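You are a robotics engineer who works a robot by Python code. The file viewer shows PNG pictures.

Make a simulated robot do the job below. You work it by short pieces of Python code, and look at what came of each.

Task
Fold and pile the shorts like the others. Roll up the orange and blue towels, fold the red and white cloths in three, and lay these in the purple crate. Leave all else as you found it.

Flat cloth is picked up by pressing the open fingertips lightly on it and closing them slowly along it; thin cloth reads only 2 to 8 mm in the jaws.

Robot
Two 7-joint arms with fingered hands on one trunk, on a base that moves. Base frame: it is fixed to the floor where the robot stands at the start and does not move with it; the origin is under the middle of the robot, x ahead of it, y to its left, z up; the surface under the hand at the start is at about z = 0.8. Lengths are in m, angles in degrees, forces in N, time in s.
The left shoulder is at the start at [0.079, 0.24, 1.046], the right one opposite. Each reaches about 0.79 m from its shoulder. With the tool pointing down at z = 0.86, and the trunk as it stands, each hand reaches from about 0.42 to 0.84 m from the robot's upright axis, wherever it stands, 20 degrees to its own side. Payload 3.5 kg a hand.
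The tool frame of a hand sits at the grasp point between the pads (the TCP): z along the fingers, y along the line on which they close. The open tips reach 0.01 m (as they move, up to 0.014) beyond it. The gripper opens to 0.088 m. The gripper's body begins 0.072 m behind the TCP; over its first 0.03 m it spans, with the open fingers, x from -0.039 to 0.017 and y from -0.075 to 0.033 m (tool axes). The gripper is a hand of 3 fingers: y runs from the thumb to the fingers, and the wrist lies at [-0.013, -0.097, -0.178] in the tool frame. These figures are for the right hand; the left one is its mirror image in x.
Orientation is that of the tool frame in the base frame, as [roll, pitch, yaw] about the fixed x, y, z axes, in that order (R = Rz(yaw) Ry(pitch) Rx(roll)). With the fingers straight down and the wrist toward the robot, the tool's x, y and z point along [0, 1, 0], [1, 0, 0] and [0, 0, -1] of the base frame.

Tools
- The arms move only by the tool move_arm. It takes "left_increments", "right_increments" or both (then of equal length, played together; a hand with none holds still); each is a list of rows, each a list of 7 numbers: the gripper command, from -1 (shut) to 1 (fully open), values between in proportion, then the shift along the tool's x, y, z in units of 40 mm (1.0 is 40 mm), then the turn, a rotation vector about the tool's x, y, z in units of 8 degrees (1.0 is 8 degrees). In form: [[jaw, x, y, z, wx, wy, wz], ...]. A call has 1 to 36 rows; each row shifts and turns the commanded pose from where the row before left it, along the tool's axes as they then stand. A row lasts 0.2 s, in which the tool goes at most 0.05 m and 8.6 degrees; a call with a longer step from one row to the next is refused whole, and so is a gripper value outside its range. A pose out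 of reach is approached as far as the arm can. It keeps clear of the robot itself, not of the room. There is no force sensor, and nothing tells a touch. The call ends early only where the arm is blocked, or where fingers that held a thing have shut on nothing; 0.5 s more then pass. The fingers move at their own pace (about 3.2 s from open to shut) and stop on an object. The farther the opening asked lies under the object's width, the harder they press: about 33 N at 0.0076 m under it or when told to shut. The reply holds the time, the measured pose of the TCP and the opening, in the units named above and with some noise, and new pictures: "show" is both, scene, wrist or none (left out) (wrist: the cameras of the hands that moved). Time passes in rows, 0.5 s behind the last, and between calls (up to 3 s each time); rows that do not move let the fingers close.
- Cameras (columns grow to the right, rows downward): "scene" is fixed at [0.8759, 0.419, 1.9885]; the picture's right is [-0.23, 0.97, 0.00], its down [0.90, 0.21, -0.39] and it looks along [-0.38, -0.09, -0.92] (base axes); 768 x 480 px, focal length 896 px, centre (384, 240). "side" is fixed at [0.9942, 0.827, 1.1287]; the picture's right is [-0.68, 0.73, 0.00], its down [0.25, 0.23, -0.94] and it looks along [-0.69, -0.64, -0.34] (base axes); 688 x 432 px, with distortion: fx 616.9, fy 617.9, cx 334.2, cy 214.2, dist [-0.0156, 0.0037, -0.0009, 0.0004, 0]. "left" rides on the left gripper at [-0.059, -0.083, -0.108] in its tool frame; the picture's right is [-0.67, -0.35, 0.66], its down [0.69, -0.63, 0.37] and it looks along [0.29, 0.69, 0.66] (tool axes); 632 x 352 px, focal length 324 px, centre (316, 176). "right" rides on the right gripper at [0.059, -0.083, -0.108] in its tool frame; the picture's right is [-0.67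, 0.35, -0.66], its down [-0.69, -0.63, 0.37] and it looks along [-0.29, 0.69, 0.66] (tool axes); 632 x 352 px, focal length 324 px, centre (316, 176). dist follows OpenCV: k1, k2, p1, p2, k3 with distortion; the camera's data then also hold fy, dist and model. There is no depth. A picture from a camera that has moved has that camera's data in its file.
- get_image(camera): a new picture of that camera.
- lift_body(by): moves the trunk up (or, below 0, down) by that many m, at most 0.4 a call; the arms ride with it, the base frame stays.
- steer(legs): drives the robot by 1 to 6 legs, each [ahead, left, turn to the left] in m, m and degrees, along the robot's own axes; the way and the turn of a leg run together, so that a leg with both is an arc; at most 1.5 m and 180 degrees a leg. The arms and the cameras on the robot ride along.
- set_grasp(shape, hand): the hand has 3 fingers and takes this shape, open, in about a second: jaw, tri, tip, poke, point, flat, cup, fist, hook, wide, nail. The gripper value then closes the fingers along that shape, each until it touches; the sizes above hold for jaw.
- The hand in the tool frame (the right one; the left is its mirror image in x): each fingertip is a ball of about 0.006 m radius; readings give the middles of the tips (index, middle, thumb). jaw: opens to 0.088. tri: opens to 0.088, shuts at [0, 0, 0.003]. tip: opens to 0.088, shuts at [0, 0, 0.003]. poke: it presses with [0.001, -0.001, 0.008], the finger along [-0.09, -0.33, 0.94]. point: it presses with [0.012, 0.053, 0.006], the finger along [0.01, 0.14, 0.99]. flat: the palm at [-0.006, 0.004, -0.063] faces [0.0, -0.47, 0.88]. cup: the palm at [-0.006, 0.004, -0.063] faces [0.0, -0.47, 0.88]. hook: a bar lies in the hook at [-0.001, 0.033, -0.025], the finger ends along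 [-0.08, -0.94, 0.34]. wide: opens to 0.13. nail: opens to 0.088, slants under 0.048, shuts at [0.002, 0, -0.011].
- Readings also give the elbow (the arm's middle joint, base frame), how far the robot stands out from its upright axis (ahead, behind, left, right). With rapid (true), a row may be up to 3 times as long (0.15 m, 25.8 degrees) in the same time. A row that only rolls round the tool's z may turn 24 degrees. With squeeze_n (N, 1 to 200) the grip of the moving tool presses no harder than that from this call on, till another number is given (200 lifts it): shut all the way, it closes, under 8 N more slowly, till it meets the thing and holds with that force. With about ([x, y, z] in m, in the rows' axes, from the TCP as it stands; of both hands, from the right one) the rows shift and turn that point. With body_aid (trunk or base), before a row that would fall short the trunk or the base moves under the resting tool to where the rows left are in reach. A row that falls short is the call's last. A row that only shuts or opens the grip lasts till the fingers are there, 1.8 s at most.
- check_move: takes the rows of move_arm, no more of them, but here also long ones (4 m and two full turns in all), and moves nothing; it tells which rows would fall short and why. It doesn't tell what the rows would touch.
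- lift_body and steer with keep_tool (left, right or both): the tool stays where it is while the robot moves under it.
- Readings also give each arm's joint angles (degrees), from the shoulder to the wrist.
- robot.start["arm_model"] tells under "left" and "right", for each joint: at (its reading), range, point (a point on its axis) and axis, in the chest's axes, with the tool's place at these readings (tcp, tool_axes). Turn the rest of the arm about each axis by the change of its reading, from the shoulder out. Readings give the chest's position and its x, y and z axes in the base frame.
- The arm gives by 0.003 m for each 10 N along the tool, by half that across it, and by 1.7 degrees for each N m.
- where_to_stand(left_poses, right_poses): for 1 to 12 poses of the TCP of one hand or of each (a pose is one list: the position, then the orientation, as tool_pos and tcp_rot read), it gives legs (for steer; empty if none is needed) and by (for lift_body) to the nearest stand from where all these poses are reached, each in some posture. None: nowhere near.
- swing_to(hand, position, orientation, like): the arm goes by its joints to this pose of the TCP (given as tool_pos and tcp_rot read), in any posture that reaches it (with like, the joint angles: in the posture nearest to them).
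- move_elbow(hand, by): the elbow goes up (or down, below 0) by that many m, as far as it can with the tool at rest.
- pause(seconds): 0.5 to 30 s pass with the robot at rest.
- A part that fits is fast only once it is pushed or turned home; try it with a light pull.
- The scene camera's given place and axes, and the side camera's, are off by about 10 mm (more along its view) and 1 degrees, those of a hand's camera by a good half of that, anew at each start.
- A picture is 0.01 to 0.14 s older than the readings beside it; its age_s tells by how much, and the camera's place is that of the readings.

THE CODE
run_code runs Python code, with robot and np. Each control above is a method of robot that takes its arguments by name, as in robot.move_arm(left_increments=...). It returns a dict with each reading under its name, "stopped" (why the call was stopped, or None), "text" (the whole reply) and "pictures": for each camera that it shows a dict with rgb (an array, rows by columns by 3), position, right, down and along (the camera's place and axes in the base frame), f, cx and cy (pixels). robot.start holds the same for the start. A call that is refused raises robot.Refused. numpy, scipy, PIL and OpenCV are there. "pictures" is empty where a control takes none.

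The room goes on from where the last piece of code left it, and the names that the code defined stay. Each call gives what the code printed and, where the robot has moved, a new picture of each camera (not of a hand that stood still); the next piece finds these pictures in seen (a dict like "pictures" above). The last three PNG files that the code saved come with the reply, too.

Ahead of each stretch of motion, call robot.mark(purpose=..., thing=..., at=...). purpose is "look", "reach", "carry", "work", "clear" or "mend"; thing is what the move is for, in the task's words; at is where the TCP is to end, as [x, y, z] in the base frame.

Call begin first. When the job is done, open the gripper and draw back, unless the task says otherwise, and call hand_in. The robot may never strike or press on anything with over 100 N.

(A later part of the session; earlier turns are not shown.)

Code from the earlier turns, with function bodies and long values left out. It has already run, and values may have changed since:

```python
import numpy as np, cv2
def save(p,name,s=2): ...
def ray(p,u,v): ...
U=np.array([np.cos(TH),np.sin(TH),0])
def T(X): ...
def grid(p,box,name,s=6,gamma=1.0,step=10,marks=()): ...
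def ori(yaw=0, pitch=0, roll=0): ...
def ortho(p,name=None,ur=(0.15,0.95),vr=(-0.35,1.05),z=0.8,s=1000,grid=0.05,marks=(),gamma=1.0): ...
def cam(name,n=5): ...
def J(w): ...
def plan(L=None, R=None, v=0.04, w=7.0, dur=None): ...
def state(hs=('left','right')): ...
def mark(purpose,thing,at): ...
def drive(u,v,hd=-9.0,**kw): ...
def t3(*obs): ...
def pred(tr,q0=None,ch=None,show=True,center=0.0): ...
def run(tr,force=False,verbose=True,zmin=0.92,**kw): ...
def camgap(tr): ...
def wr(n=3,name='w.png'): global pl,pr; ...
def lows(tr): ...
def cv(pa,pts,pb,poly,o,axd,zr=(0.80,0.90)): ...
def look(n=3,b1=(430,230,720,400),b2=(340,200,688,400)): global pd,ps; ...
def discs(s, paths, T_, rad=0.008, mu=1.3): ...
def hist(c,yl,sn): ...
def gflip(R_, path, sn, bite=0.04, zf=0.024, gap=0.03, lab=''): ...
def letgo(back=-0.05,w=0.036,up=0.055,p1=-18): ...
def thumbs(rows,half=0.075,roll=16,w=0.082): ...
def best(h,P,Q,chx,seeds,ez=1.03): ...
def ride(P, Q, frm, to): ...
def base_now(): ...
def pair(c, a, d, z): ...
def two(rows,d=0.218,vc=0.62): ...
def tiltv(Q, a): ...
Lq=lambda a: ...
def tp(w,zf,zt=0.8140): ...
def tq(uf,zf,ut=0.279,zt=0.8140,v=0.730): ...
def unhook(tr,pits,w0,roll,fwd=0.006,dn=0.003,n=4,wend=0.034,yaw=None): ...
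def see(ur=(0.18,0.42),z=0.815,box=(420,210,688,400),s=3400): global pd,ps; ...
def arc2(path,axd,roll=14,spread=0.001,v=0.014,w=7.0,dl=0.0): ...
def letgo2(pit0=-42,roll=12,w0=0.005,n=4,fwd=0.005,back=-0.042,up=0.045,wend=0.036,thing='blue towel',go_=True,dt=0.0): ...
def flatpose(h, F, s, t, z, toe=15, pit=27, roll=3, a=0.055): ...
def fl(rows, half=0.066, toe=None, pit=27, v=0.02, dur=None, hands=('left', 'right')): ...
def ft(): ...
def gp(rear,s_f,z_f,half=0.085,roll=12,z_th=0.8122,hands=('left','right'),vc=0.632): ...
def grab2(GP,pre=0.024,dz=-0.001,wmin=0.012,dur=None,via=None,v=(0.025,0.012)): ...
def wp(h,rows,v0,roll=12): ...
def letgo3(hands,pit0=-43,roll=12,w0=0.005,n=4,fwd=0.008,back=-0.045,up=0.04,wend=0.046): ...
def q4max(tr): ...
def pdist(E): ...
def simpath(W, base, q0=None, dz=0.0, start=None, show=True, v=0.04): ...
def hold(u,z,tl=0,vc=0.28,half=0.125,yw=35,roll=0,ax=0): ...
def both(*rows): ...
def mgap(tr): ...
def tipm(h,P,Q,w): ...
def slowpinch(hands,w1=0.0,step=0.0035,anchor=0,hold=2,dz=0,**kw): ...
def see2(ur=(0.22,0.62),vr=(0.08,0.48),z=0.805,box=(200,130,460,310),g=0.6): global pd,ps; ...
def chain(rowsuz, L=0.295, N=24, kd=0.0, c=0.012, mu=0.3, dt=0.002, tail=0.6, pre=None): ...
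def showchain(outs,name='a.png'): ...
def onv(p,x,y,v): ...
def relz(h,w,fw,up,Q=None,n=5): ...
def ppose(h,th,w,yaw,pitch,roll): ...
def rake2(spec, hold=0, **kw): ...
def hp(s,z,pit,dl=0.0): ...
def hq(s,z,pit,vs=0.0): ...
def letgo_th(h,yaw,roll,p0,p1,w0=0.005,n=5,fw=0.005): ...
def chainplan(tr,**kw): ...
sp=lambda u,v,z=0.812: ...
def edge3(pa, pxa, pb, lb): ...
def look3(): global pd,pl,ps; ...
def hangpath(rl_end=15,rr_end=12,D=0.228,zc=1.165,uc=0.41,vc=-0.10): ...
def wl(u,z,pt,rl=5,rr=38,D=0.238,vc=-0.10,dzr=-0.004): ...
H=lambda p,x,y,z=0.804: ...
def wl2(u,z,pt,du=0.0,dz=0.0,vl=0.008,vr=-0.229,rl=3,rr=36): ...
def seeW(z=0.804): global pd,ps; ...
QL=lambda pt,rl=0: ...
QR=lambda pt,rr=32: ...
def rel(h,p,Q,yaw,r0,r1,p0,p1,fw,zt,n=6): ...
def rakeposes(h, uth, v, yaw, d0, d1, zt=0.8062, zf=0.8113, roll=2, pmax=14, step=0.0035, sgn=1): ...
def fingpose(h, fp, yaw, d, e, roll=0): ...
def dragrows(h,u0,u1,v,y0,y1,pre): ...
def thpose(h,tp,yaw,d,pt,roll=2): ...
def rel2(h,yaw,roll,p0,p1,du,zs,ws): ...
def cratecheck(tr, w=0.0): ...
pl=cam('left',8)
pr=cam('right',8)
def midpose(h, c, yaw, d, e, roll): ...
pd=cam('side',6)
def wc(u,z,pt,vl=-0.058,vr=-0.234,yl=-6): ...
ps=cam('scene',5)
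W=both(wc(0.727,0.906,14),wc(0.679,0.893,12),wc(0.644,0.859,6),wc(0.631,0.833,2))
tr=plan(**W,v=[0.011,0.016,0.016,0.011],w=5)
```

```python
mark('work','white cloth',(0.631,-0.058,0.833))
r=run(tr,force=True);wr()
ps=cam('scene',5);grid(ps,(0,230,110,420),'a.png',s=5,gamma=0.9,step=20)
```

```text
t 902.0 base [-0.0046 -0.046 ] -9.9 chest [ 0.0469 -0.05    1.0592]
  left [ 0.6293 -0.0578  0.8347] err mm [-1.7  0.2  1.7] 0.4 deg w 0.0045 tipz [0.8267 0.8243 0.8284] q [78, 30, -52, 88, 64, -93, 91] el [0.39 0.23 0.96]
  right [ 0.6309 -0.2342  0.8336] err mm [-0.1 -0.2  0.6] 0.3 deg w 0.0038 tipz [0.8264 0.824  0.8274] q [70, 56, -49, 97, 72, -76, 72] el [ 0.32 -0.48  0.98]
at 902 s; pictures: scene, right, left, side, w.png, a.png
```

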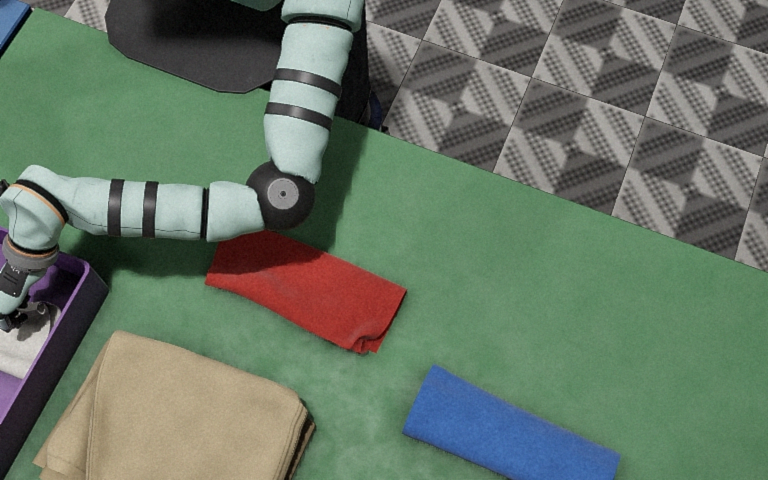

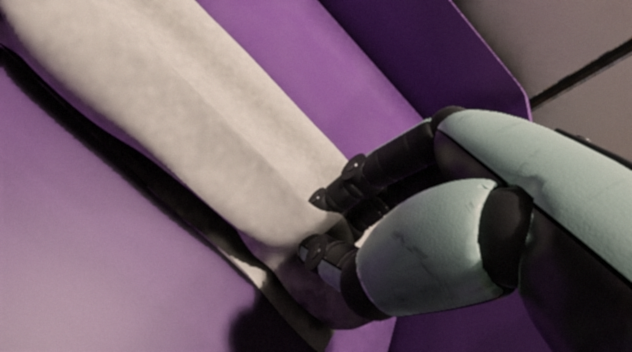

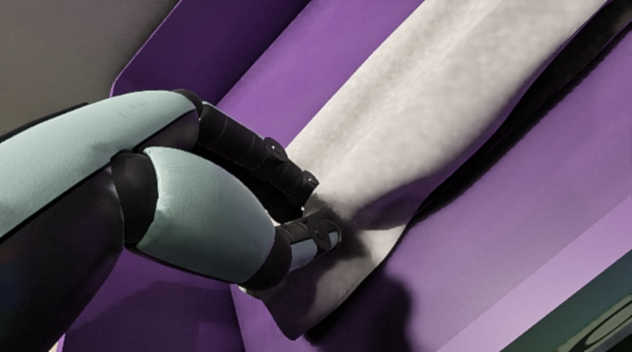

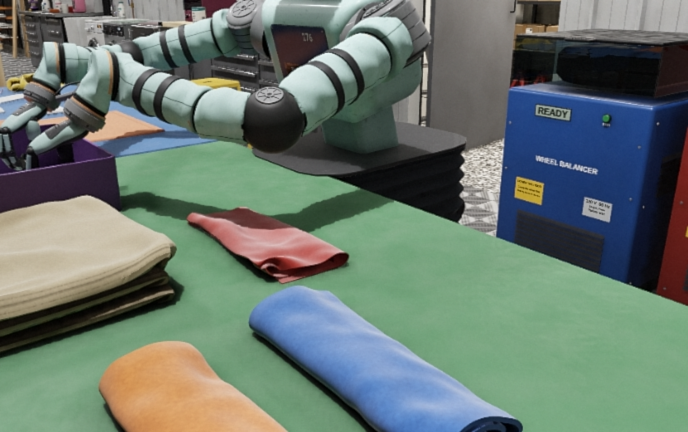

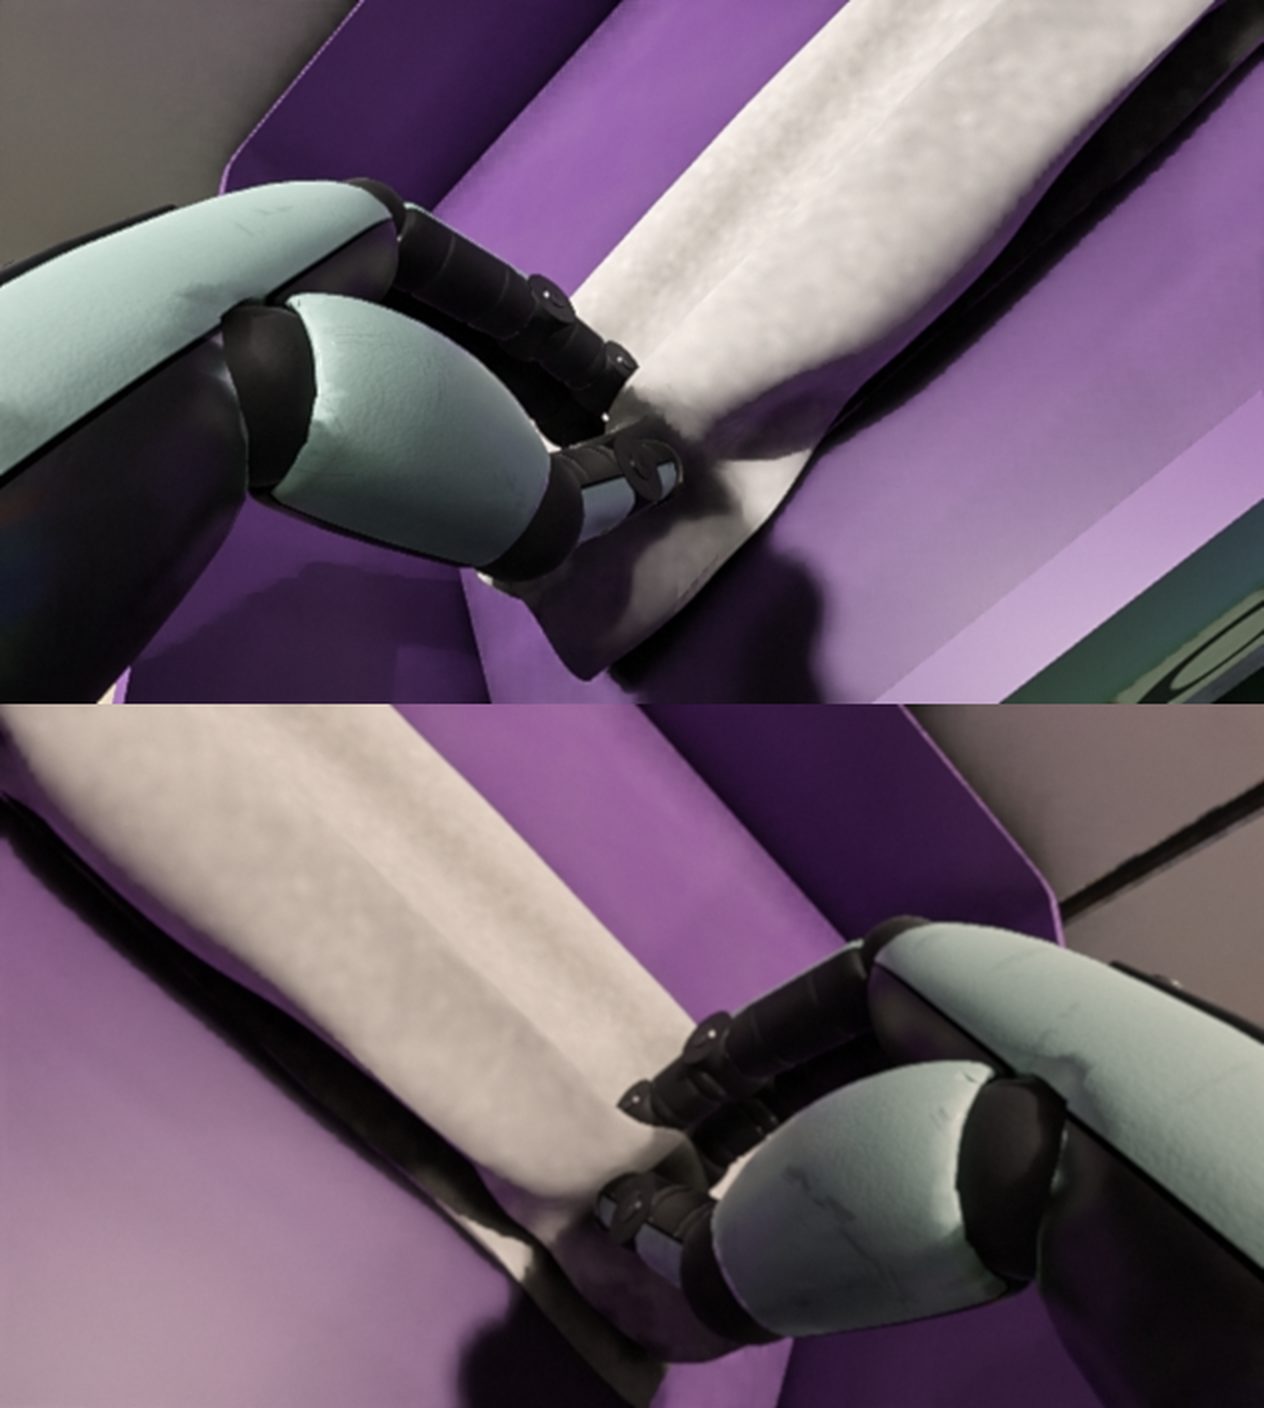

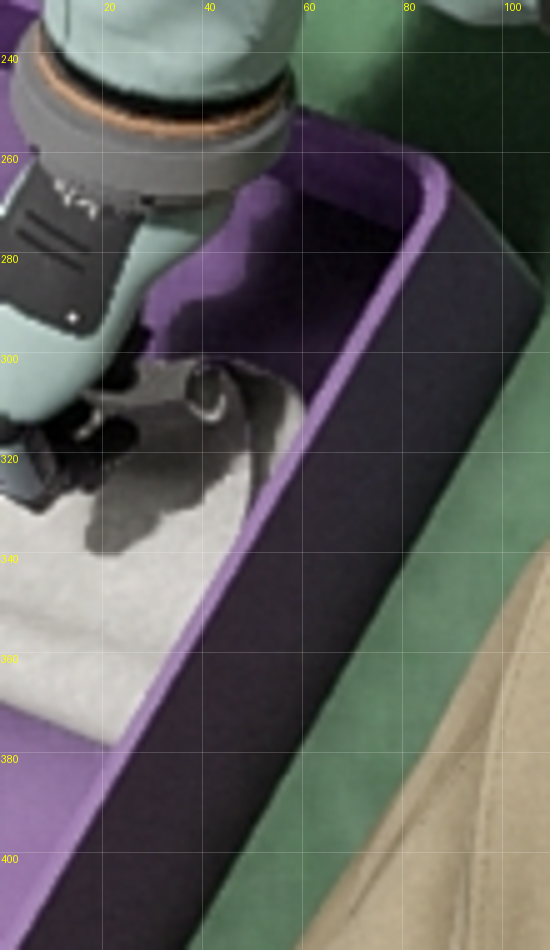

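```python
tr={}
for h,v,yw in (('left',-0.058,-6),('right',-0.234,6)):
    x=[]
    for uu,z,d,e in ((0.637,0.829,0.017,1),(0.637,0.828,0.022,4),(0.636,0.827,0.028,8),(0.634,0.826,0.034,12),(0.631,0.826,0.040,16),(0.629,0.829,0.045,18)):
        p,Q,j=fingpose(h,(uu,v,z),yw,d,e,6);x.append((p,Q,J(0.04)))
    tr[h]=x
tr=chainplan(tr,L=[((0.612,-0.056,0.875),ori(-6,-16,-6),J(0.04)),((0.635,-0.04,0.945),ori(-6,-14,-7),J(0.04))],R=[((0.612,-0.236,0.875),ori(6,-16,6),J(0.04)),((0.635,-0.25,0.945),ori(6,-14,7),J(0.04))],v=0.02)
print(len(tr['left']),round(mgap(tr),3),lows(tr),cratecheck(tr));pred(tr)
mark('clear','white cloth',(0.635,-0.04,0.945))
r=run(tr,force=True);wr()
ortho(pl,'a.png',(0.54,0.78),(-0.32,0.03),0.817,3300,gamma=1.2,grid=0.02);ortho(pr,'b.png',(0.54,0.78),(-0.32,0.03),0.817,3300,gamma=1.2,grid=0.02)
```

```text
14 0.032 {'left': np.float64(0.8208), 'right': np.float64(0.8208)} {'left': (np.float64(0.0138), ('near', 5, 9)), 'right': (np.float64(0.0138), ('near', 5, 9))}
 pred left q [94, 30, -45, 70, 97, -112, 87] el end [0.41 0.21 1.04] min z 0.96 v 0.21..0.23 err 0.0003
 pred right q [90, 54, -50, 78, 107, -101, 68] el end [ 0.36 -0.45  1.06] min z 0.98 v -0.48..-0.45 err 0.0003
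t 905.2 base [-0.0046 -0.046 ] -9.9 chest [ 0.0472 -0.0499  1.0592]
  left [ 0.6337 -0.0398  0.9463] err mm [-1.3  0.2  1.3] 0.3 deg w 0.0406 tipz [0.9313 0.93   0.9449] q [94, 30, -46, 72, 97, -113, 88] el [0.41 0.21 1.04]
  right [ 0.6341 -0.2506  0.9458] err mm [-0.9 -0.6  0.8] 0.1 deg w 0.0394 tipz [0.9304 0.9301 0.9439] q [90, 55, -50, 80, 108, -101, 69] el [ 0.35 -0.45  1.06]
at 905 s; pictures: scene, right, left, side, w.png, a.png, b.png
```

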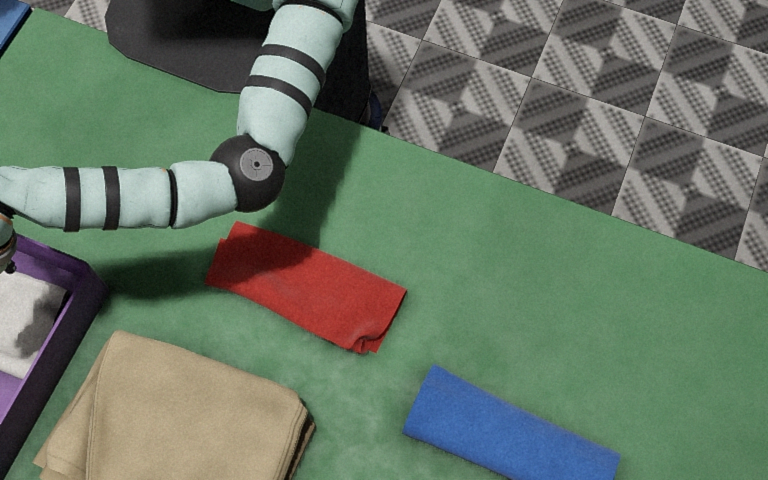

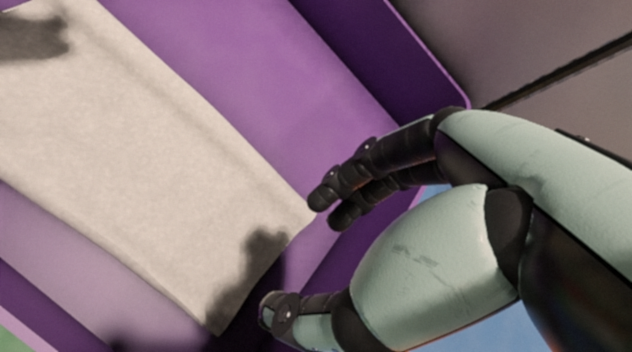

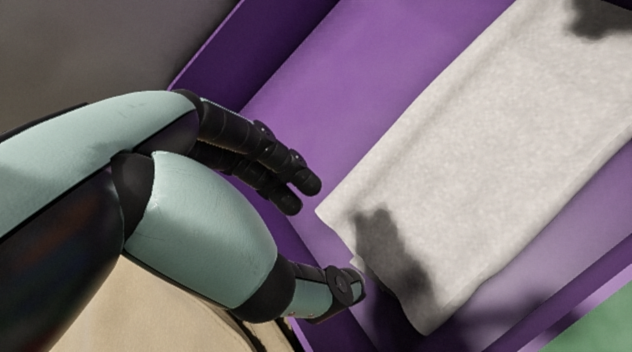

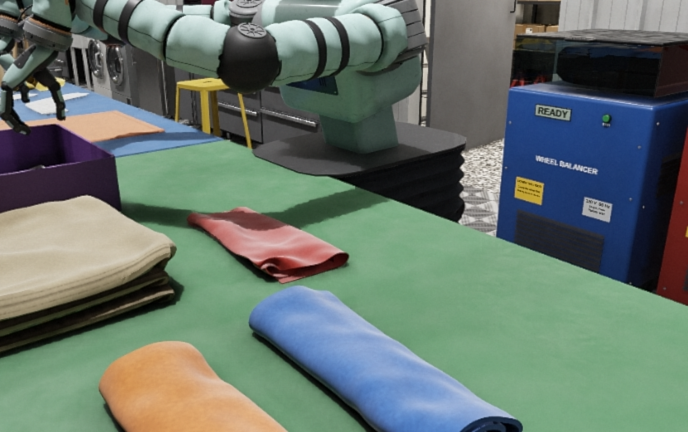

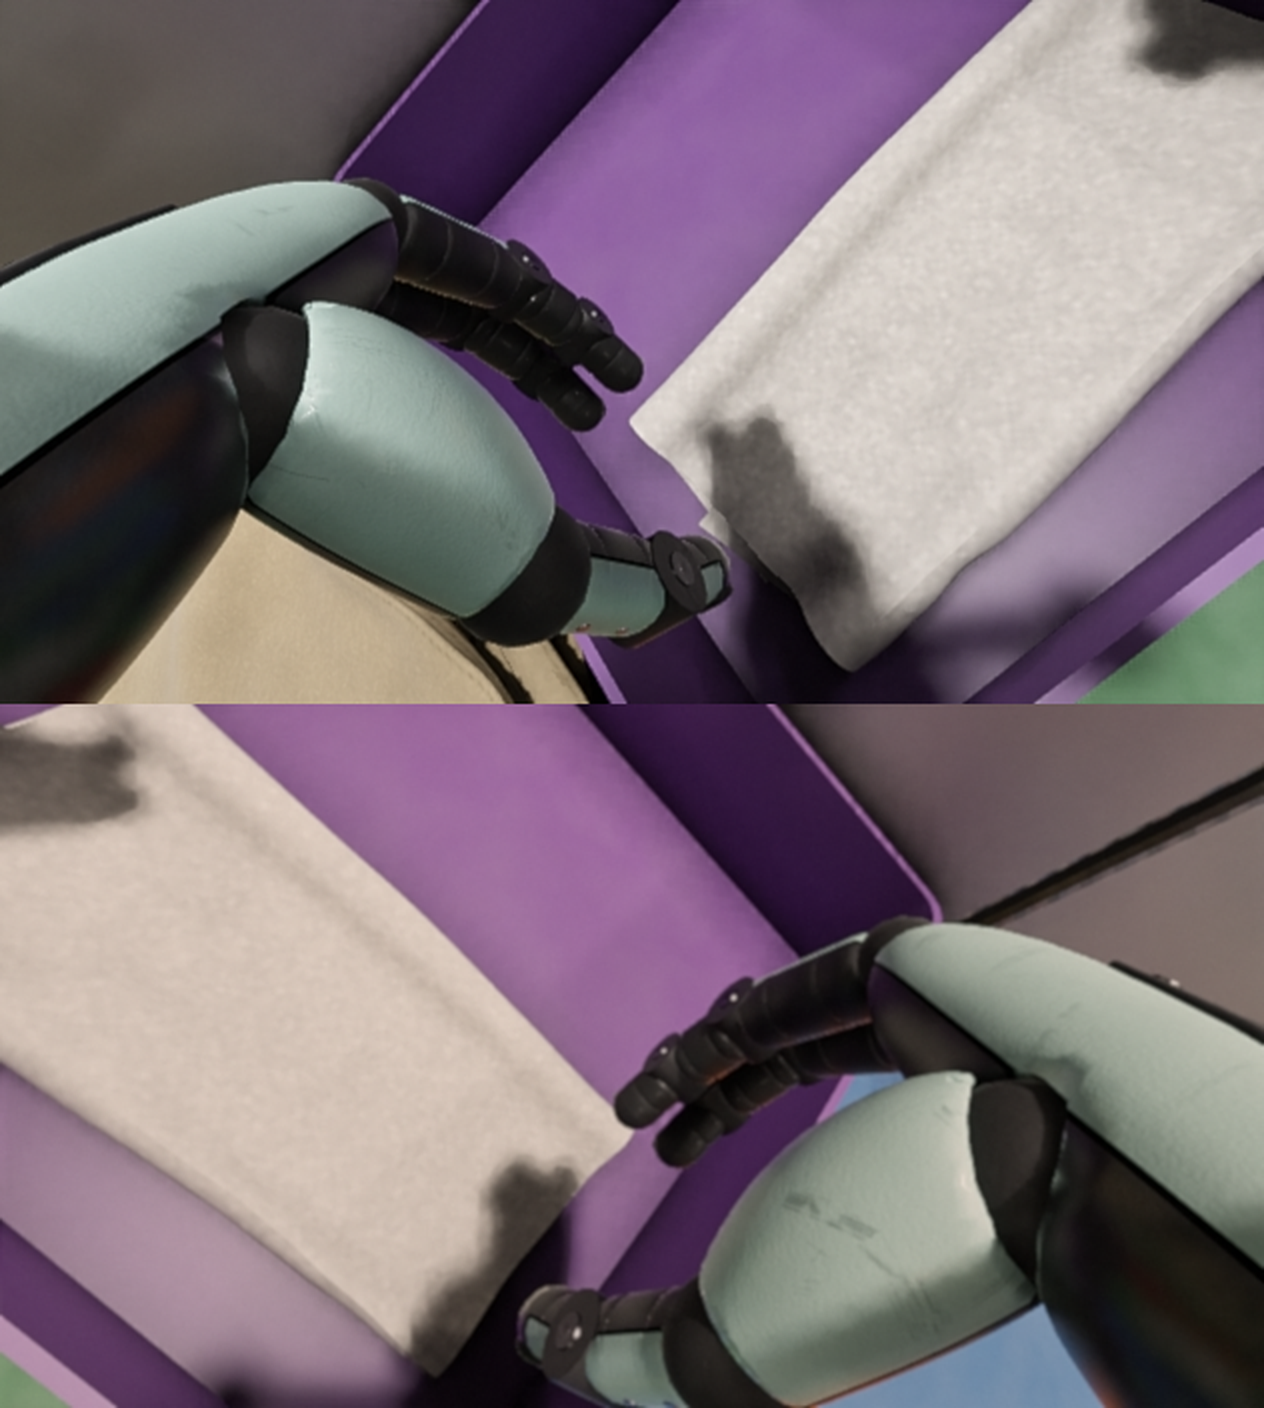

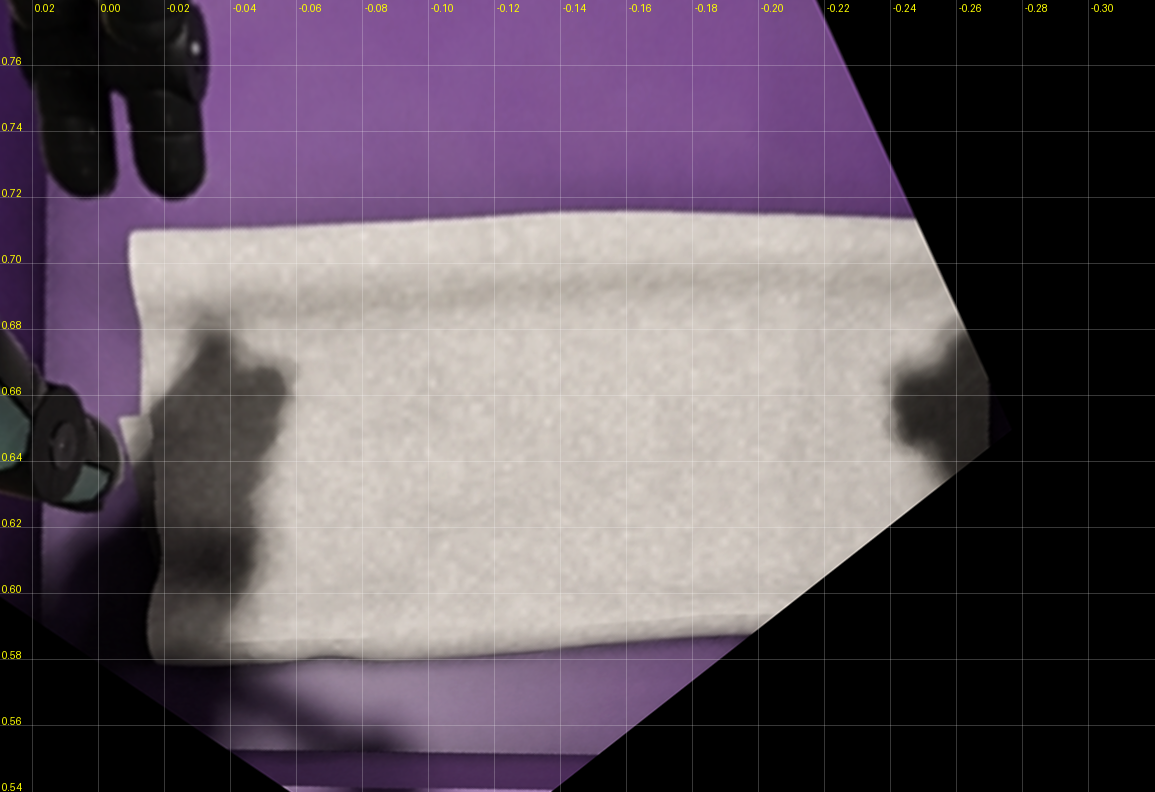

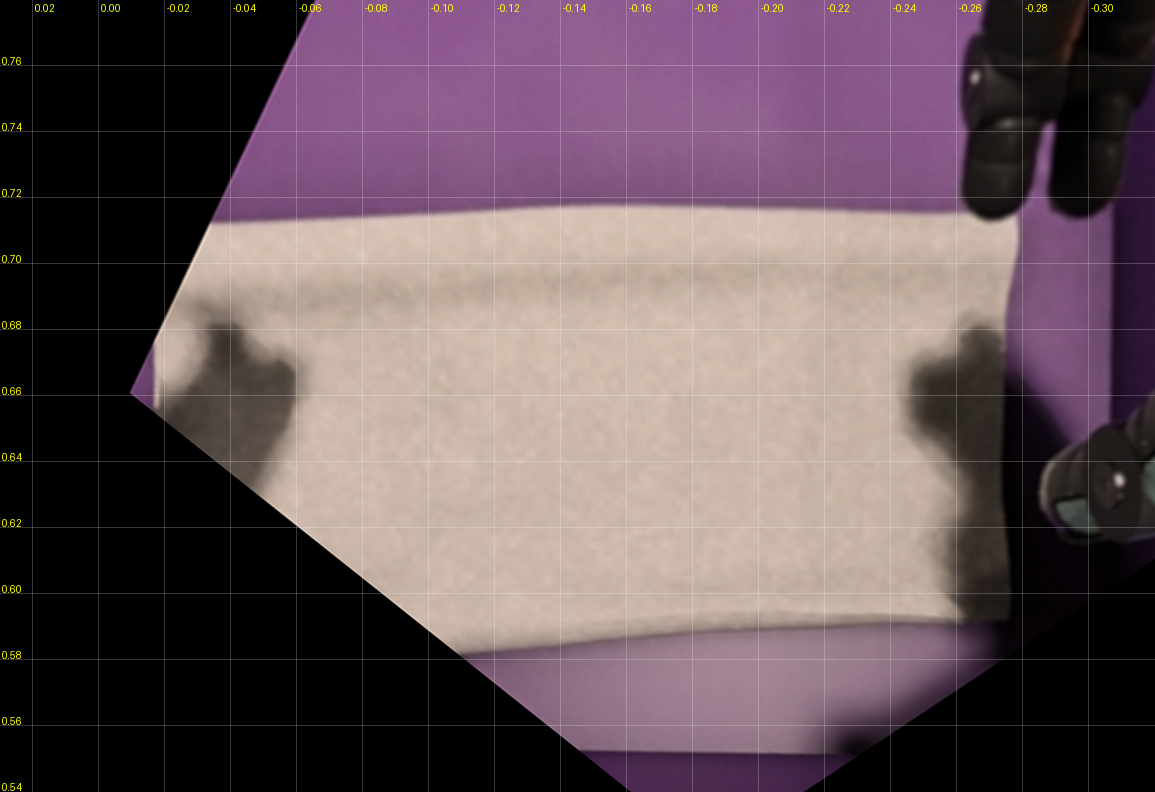

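```python
ps=cam('scene',8);pd=cam('side',12)
ortho(ps,'a.png',(0.35,0.55),(0.11,0.45),0.807,3600,gamma=0.8,grid=0.02)
grid(pd,(175,195,365,295),'b.png',s=6.6,gamma=0.7,step=20)
grid(pd,(255,235,355,290),'w.png',s=12.5,gamma=0.6,step=10)
```

```text
at 905 s; pictures: a.png, b.png, w.png
```

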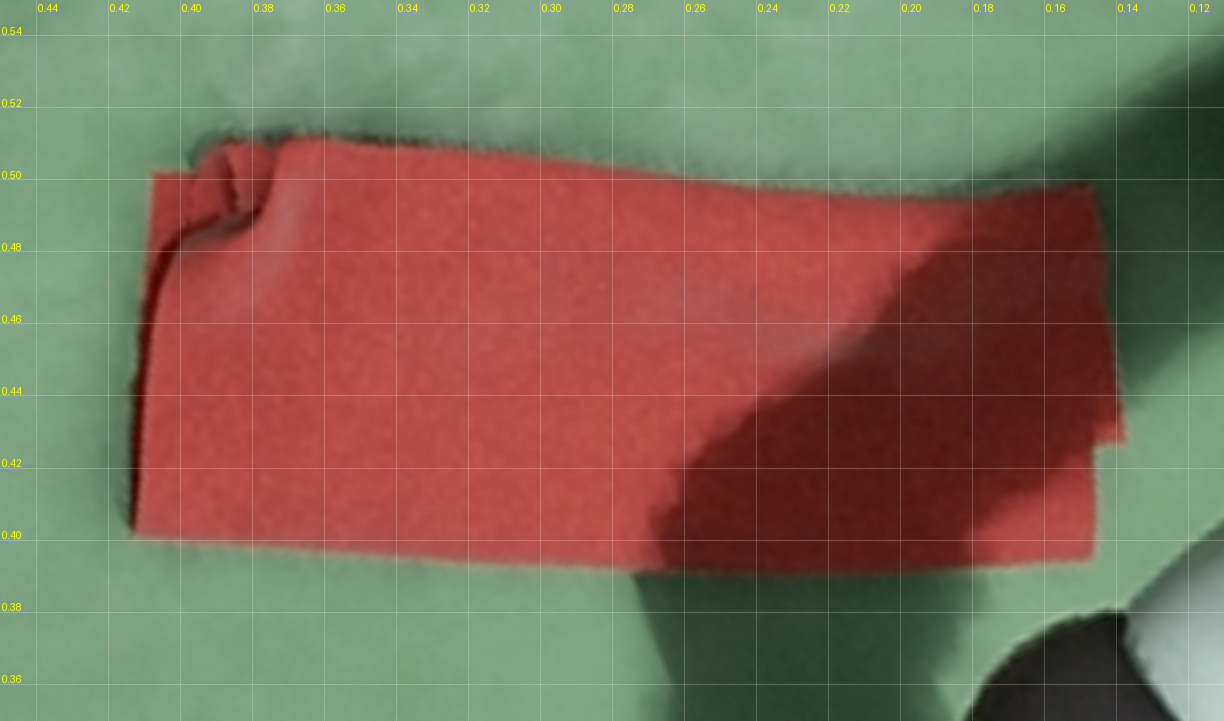

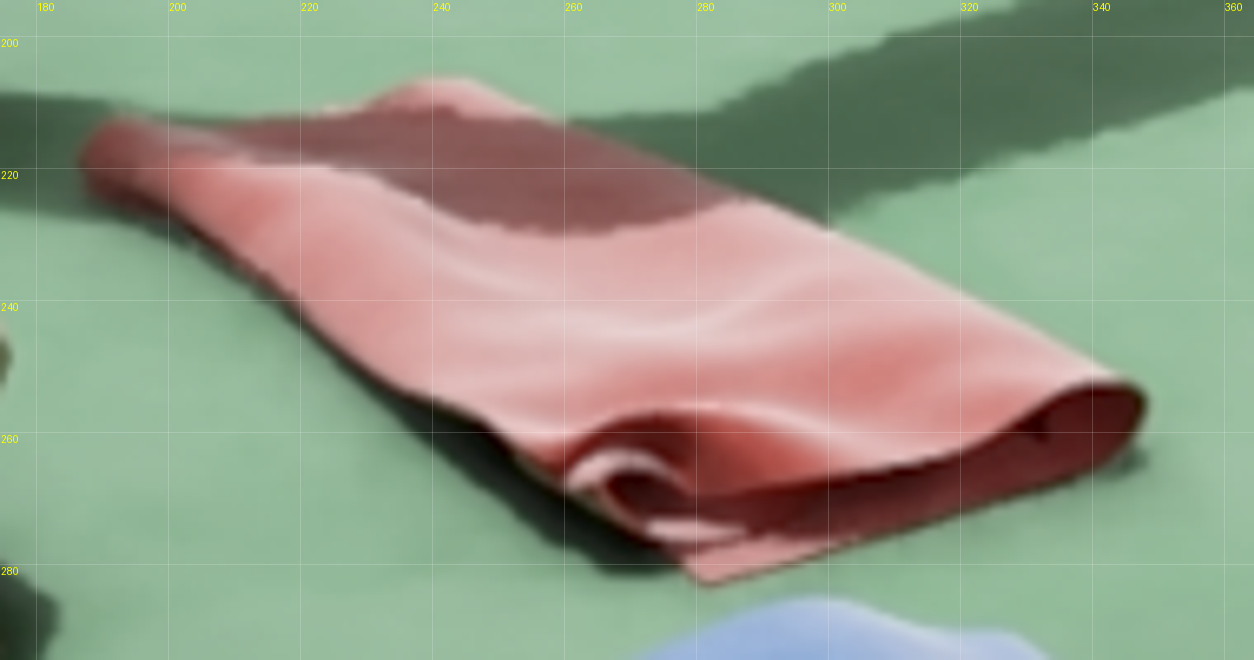

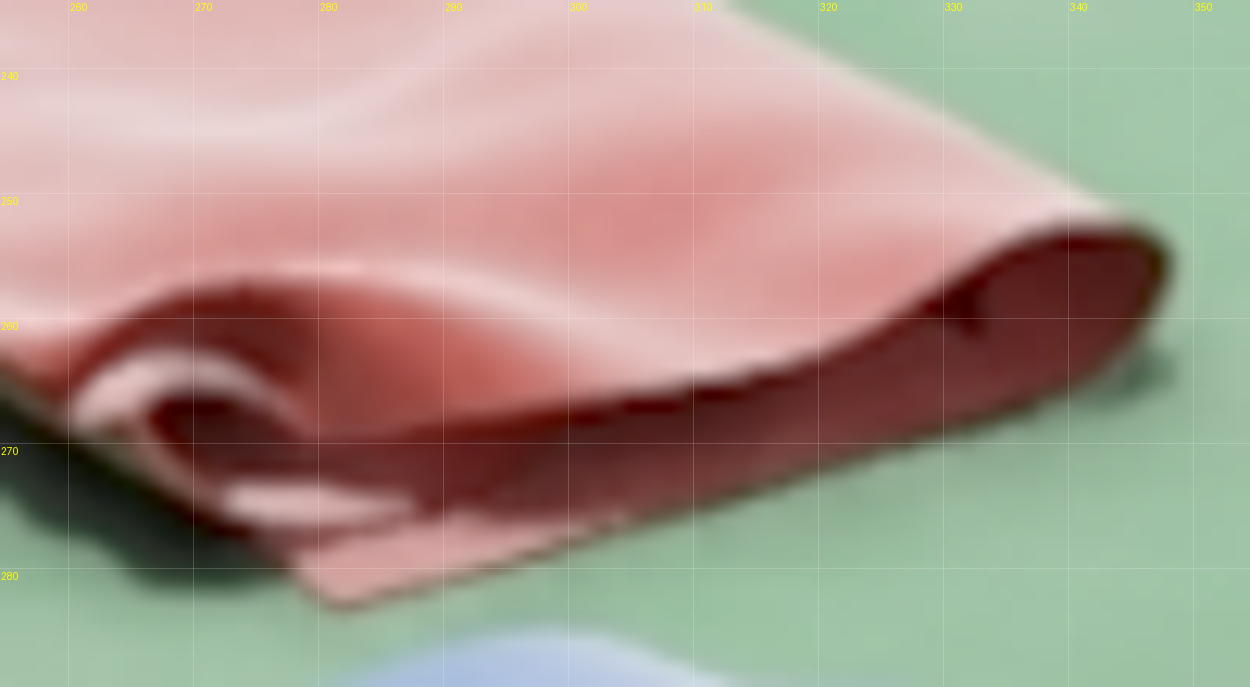

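```python
mark('reach','red cloth',(0.50,0.365,0.815))
r=drive(-0.05,0.275,-9.0)
G={'left':(0.5035,0.362,-5),'right':(0.4865,0.188,4)}
st={h:midpose(h,(u,v,0.8095),yw,0.040,7,4) for h,(u,v,yw) in G.items()}
a,b=T(st['left'][0]),T(st['right'][0])
tr=plan(L=[(a+np.array([0.02,-0.01,0.075]),st['left'][1],st['left'][2]),(a+np.array([0.0,0,0.028]),st['left'][1],st['left'][2])],R=[(b+np.array([0.02,-0.012,0.075]),st['right'][1],st['right'][2]),(b+np.array([0,0,0.028]),st['right'][1],st['right'][2])],v=[0.035,0.018])
print(len(tr['left']),round(mgap(tr),3),camgap(tr).min().round(3),q4max(tr));pred(tr)
r=run(tr,force=True);wr()
ortho(pl,'a.png',(0.38,0.56),(0.11,0.45),0.812,3400,gamma=0.9,grid=0.02);ortho(pr,'b.png',(0.38,0.56),(0.11,0.45),0.812,3400,gamma=0.9,grid=0.02)
```

```text
t 907.9 base [-0.0515  0.2724] -7.9 chest [-2.0000e-04  2.7460e-01  1.0592e+00]
  left [0.5853 0.3043 0.9464] err mm [0. 0. 0.] 0.0 deg w 0.0406 tipz [0.9314 0.9301 0.945 ] q [94, 31, -46, 72, 97, -113, 88] el [0.35 0.55 1.04]
  right [0.5931 0.0938 0.9455] err mm [0. 0. 0.] 0.0 deg w 0.0394 tipz [0.9301 0.9298 0.9436] q [90, 55, -50, 80, 108, -101, 69] el [ 0.32 -0.11  1.06]
9 0.02 0.076 {'left': np.float64(108.2), 'right': np.float64(113.4)}
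 pred left q [72, 44, -49, 108, 80, -106, 98] el end [0.31 0.65 0.96] min z 0.96 v 0.55..0.65 err 0.0002
 pred right q [81, 52, -62, 113, 82, -98, 106] el end [ 0.32 -0.11  1.01] min z 1.01 v -0.12..-0.11 err 0.0001
t 910.6 base [-0.0515  0.2724] -7.9 chest [-9.0000e-04  2.7520e-01  1.0593e+00]
  left [0.5035 0.361  0.8396] err mm [-0.3  0.8 -0.2] 0.2 deg w 0.0275 tipz [0.8289 0.8266 0.834 ] q [73, 45, -50, 109, 81, -106, 99] el [0.31 0.65 0.96]
  right [0.4867 0.1903 0.8398] err mm [-0.1  0.5  0. ] 0.3 deg w 0.0275 tipz [0.8294 0.8274 0.8326] q [80, 53, -62, 114, 82, -98, 106] el [ 0.31 -0.11  1.01]
at 911 s; pictures: scene, right, left, side, w.png, a.png, b.png
```

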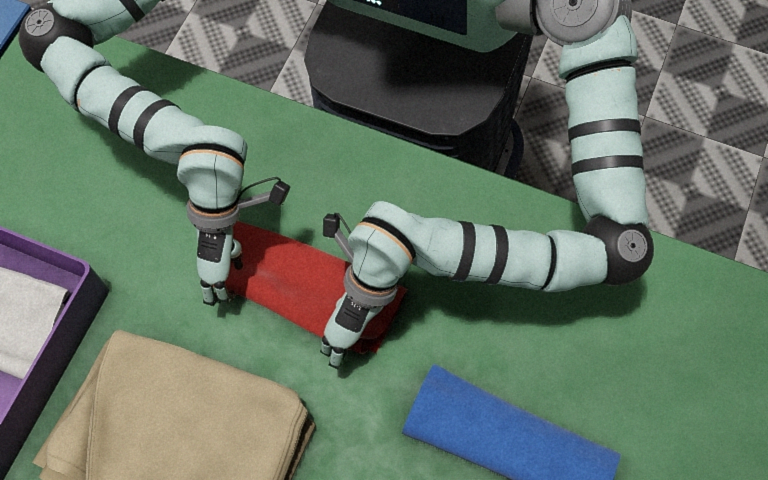

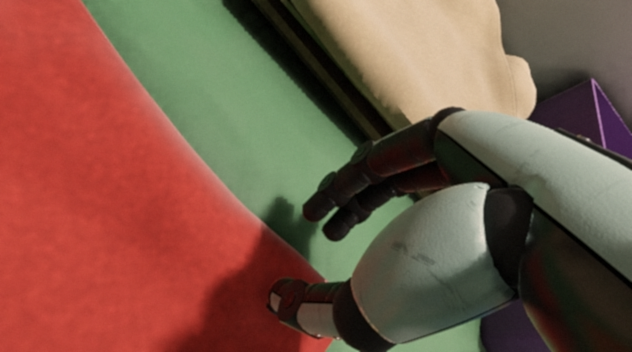

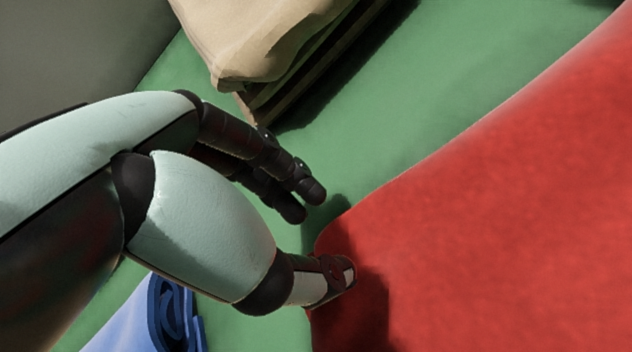

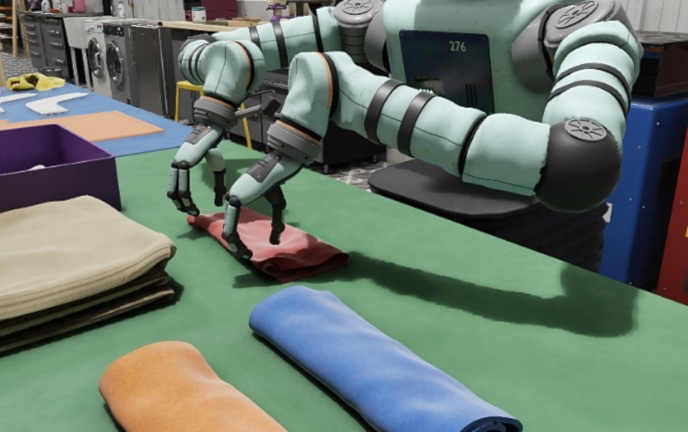

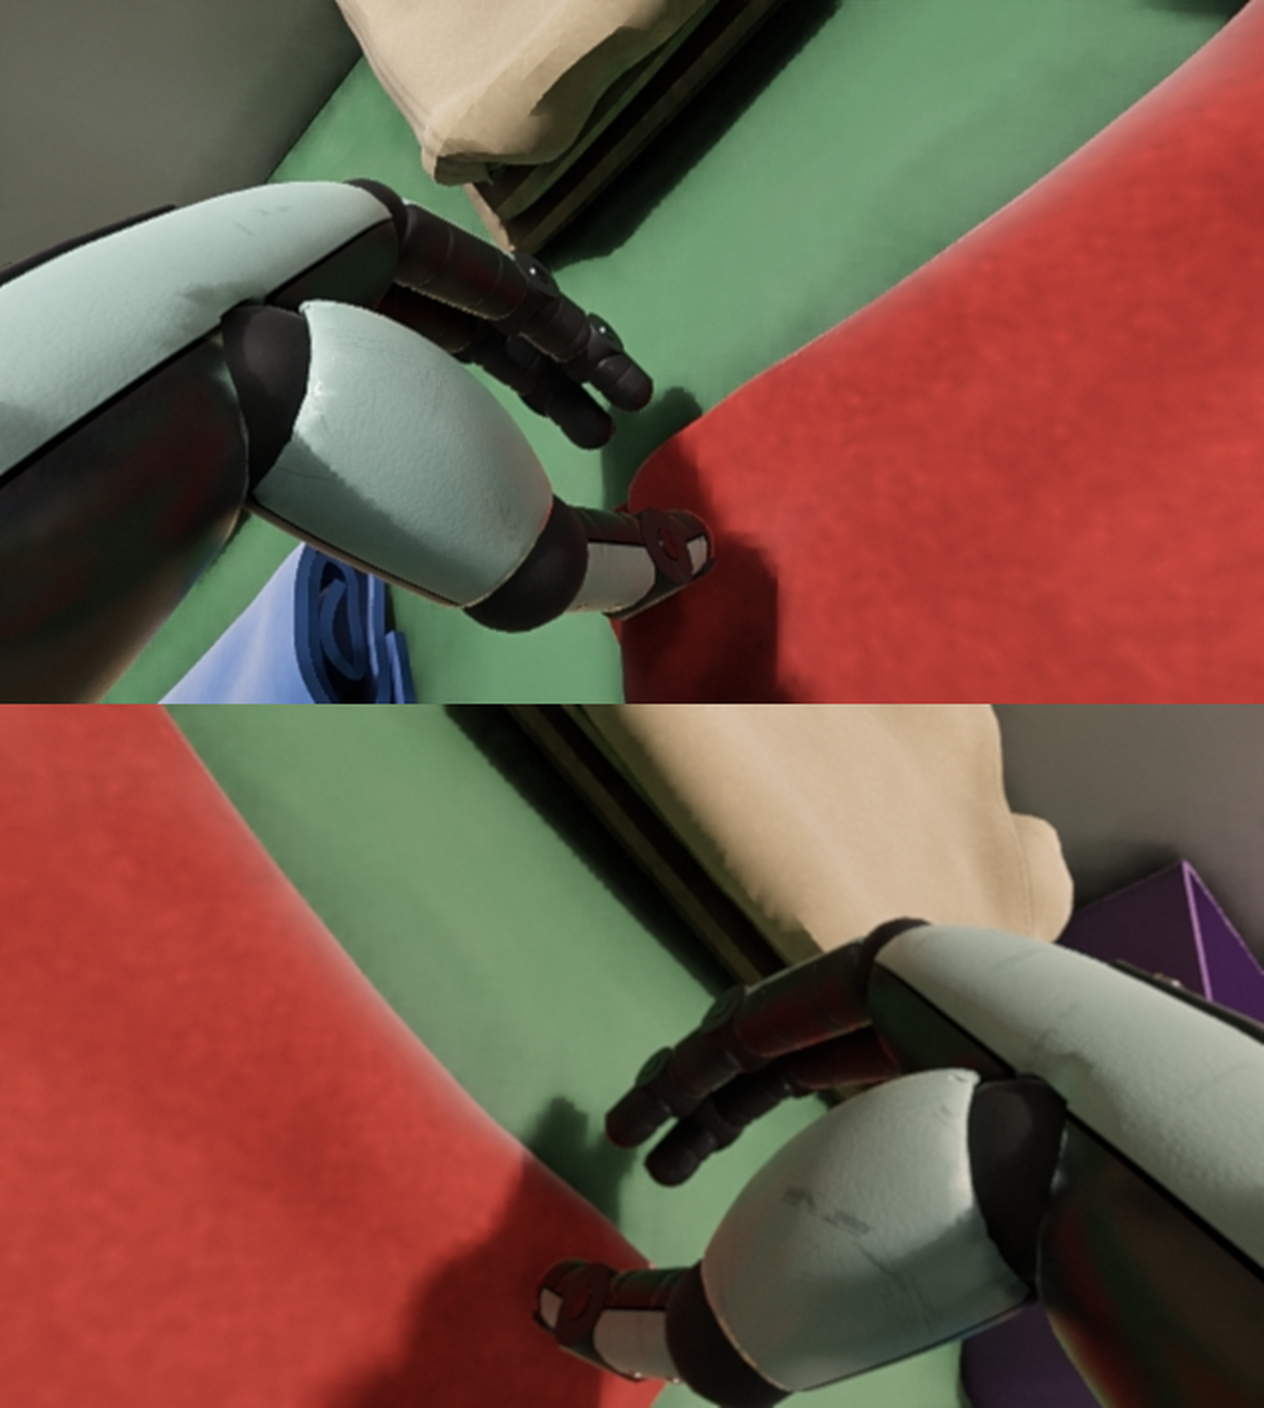

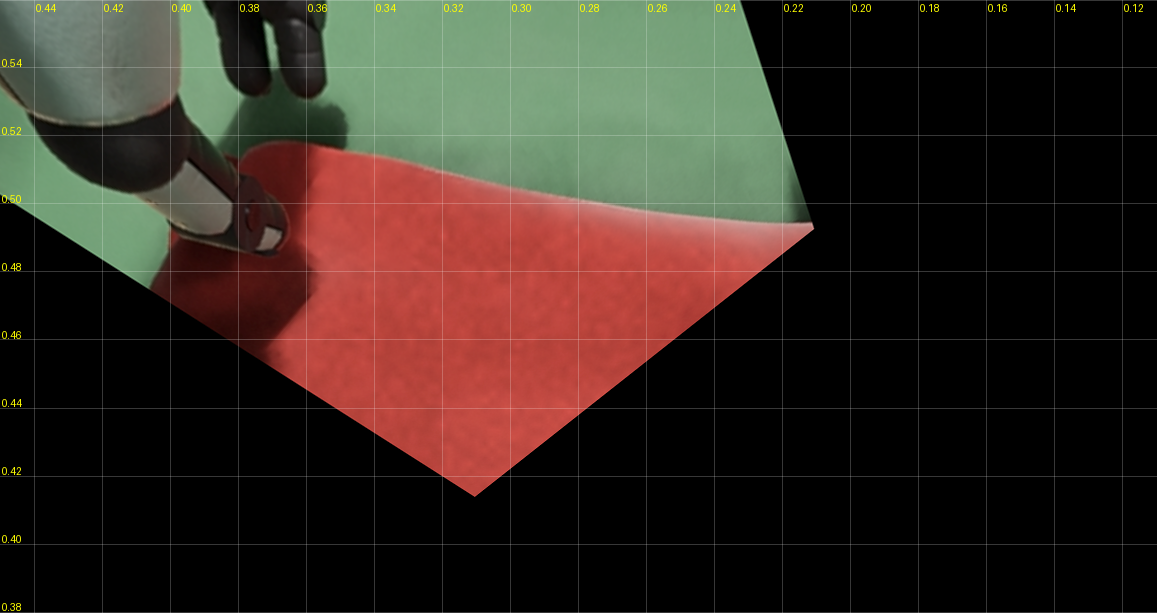

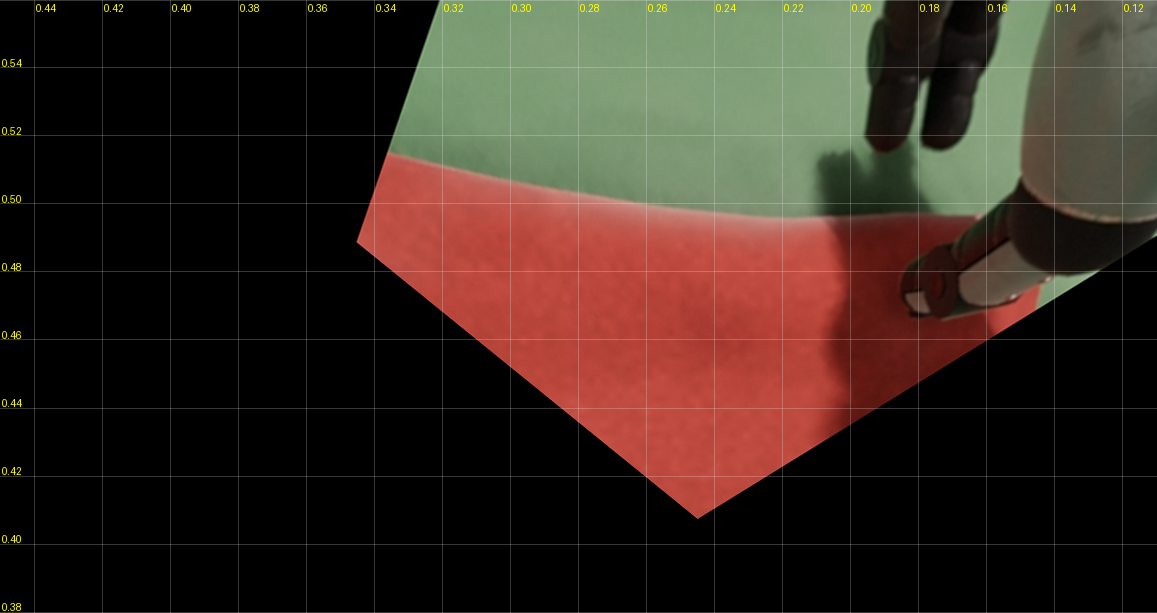

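```python
import inspect
print(G); print(state())
```

```text
{'left': (0.5035, 0.362, -5), 'right': (0.4865, 0.188, 4)}
t 910.6 base [-0.0515  0.2724] -7.9 chest [-9.0000e-04  2.7520e-01  1.0593e+00]
  left [0.5035 0.361  0.8396] err mm [-0.3  0.8 -0.2] 0.2 deg w 0.0275 tipz [0.8289 0.8266 0.834 ] q [73, 45, -50, 109, 81, -106, 99] el [0.31 0.65 0.96]
  right [0.4867 0.1903 0.8398] err mm [-0.1  0.5  0. ] 0.3 deg w 0.0275 tipz [0.8294 0.8274 0.8326] q [80, 53, -62, 114, 82, -98, 106] el [ 0.31 -0.11  1.01]
None
at 911 s; pictures: none, as the robot has not moved
```

```python
ps=cam('scene',5);pd=cam('side',5);wr()
a=ortho(ps,None,(0.33,0.65),(0.08,0.48),z=0.808,s=1800,gamma=0.8)
b=ortho(pl,None,(0.36,0.60),(0.26,0.46),z=0.808,s=2400,gamma=0.7,grid=0.02)
c=ortho(pr,None,(0.36,0.60),(0.09,0.29),z=0.808,s=2400,gamma=0.7,grid=0.02)
save(np.concatenate([np.array(b),np.array(c)],1),'bc.png')
save(np.concatenate([ps['rgb'][:432,:688],pd['rgb']],0),'s.png')
```

```text
at 911 s; pictures: w.png, bc.png, s.png
```

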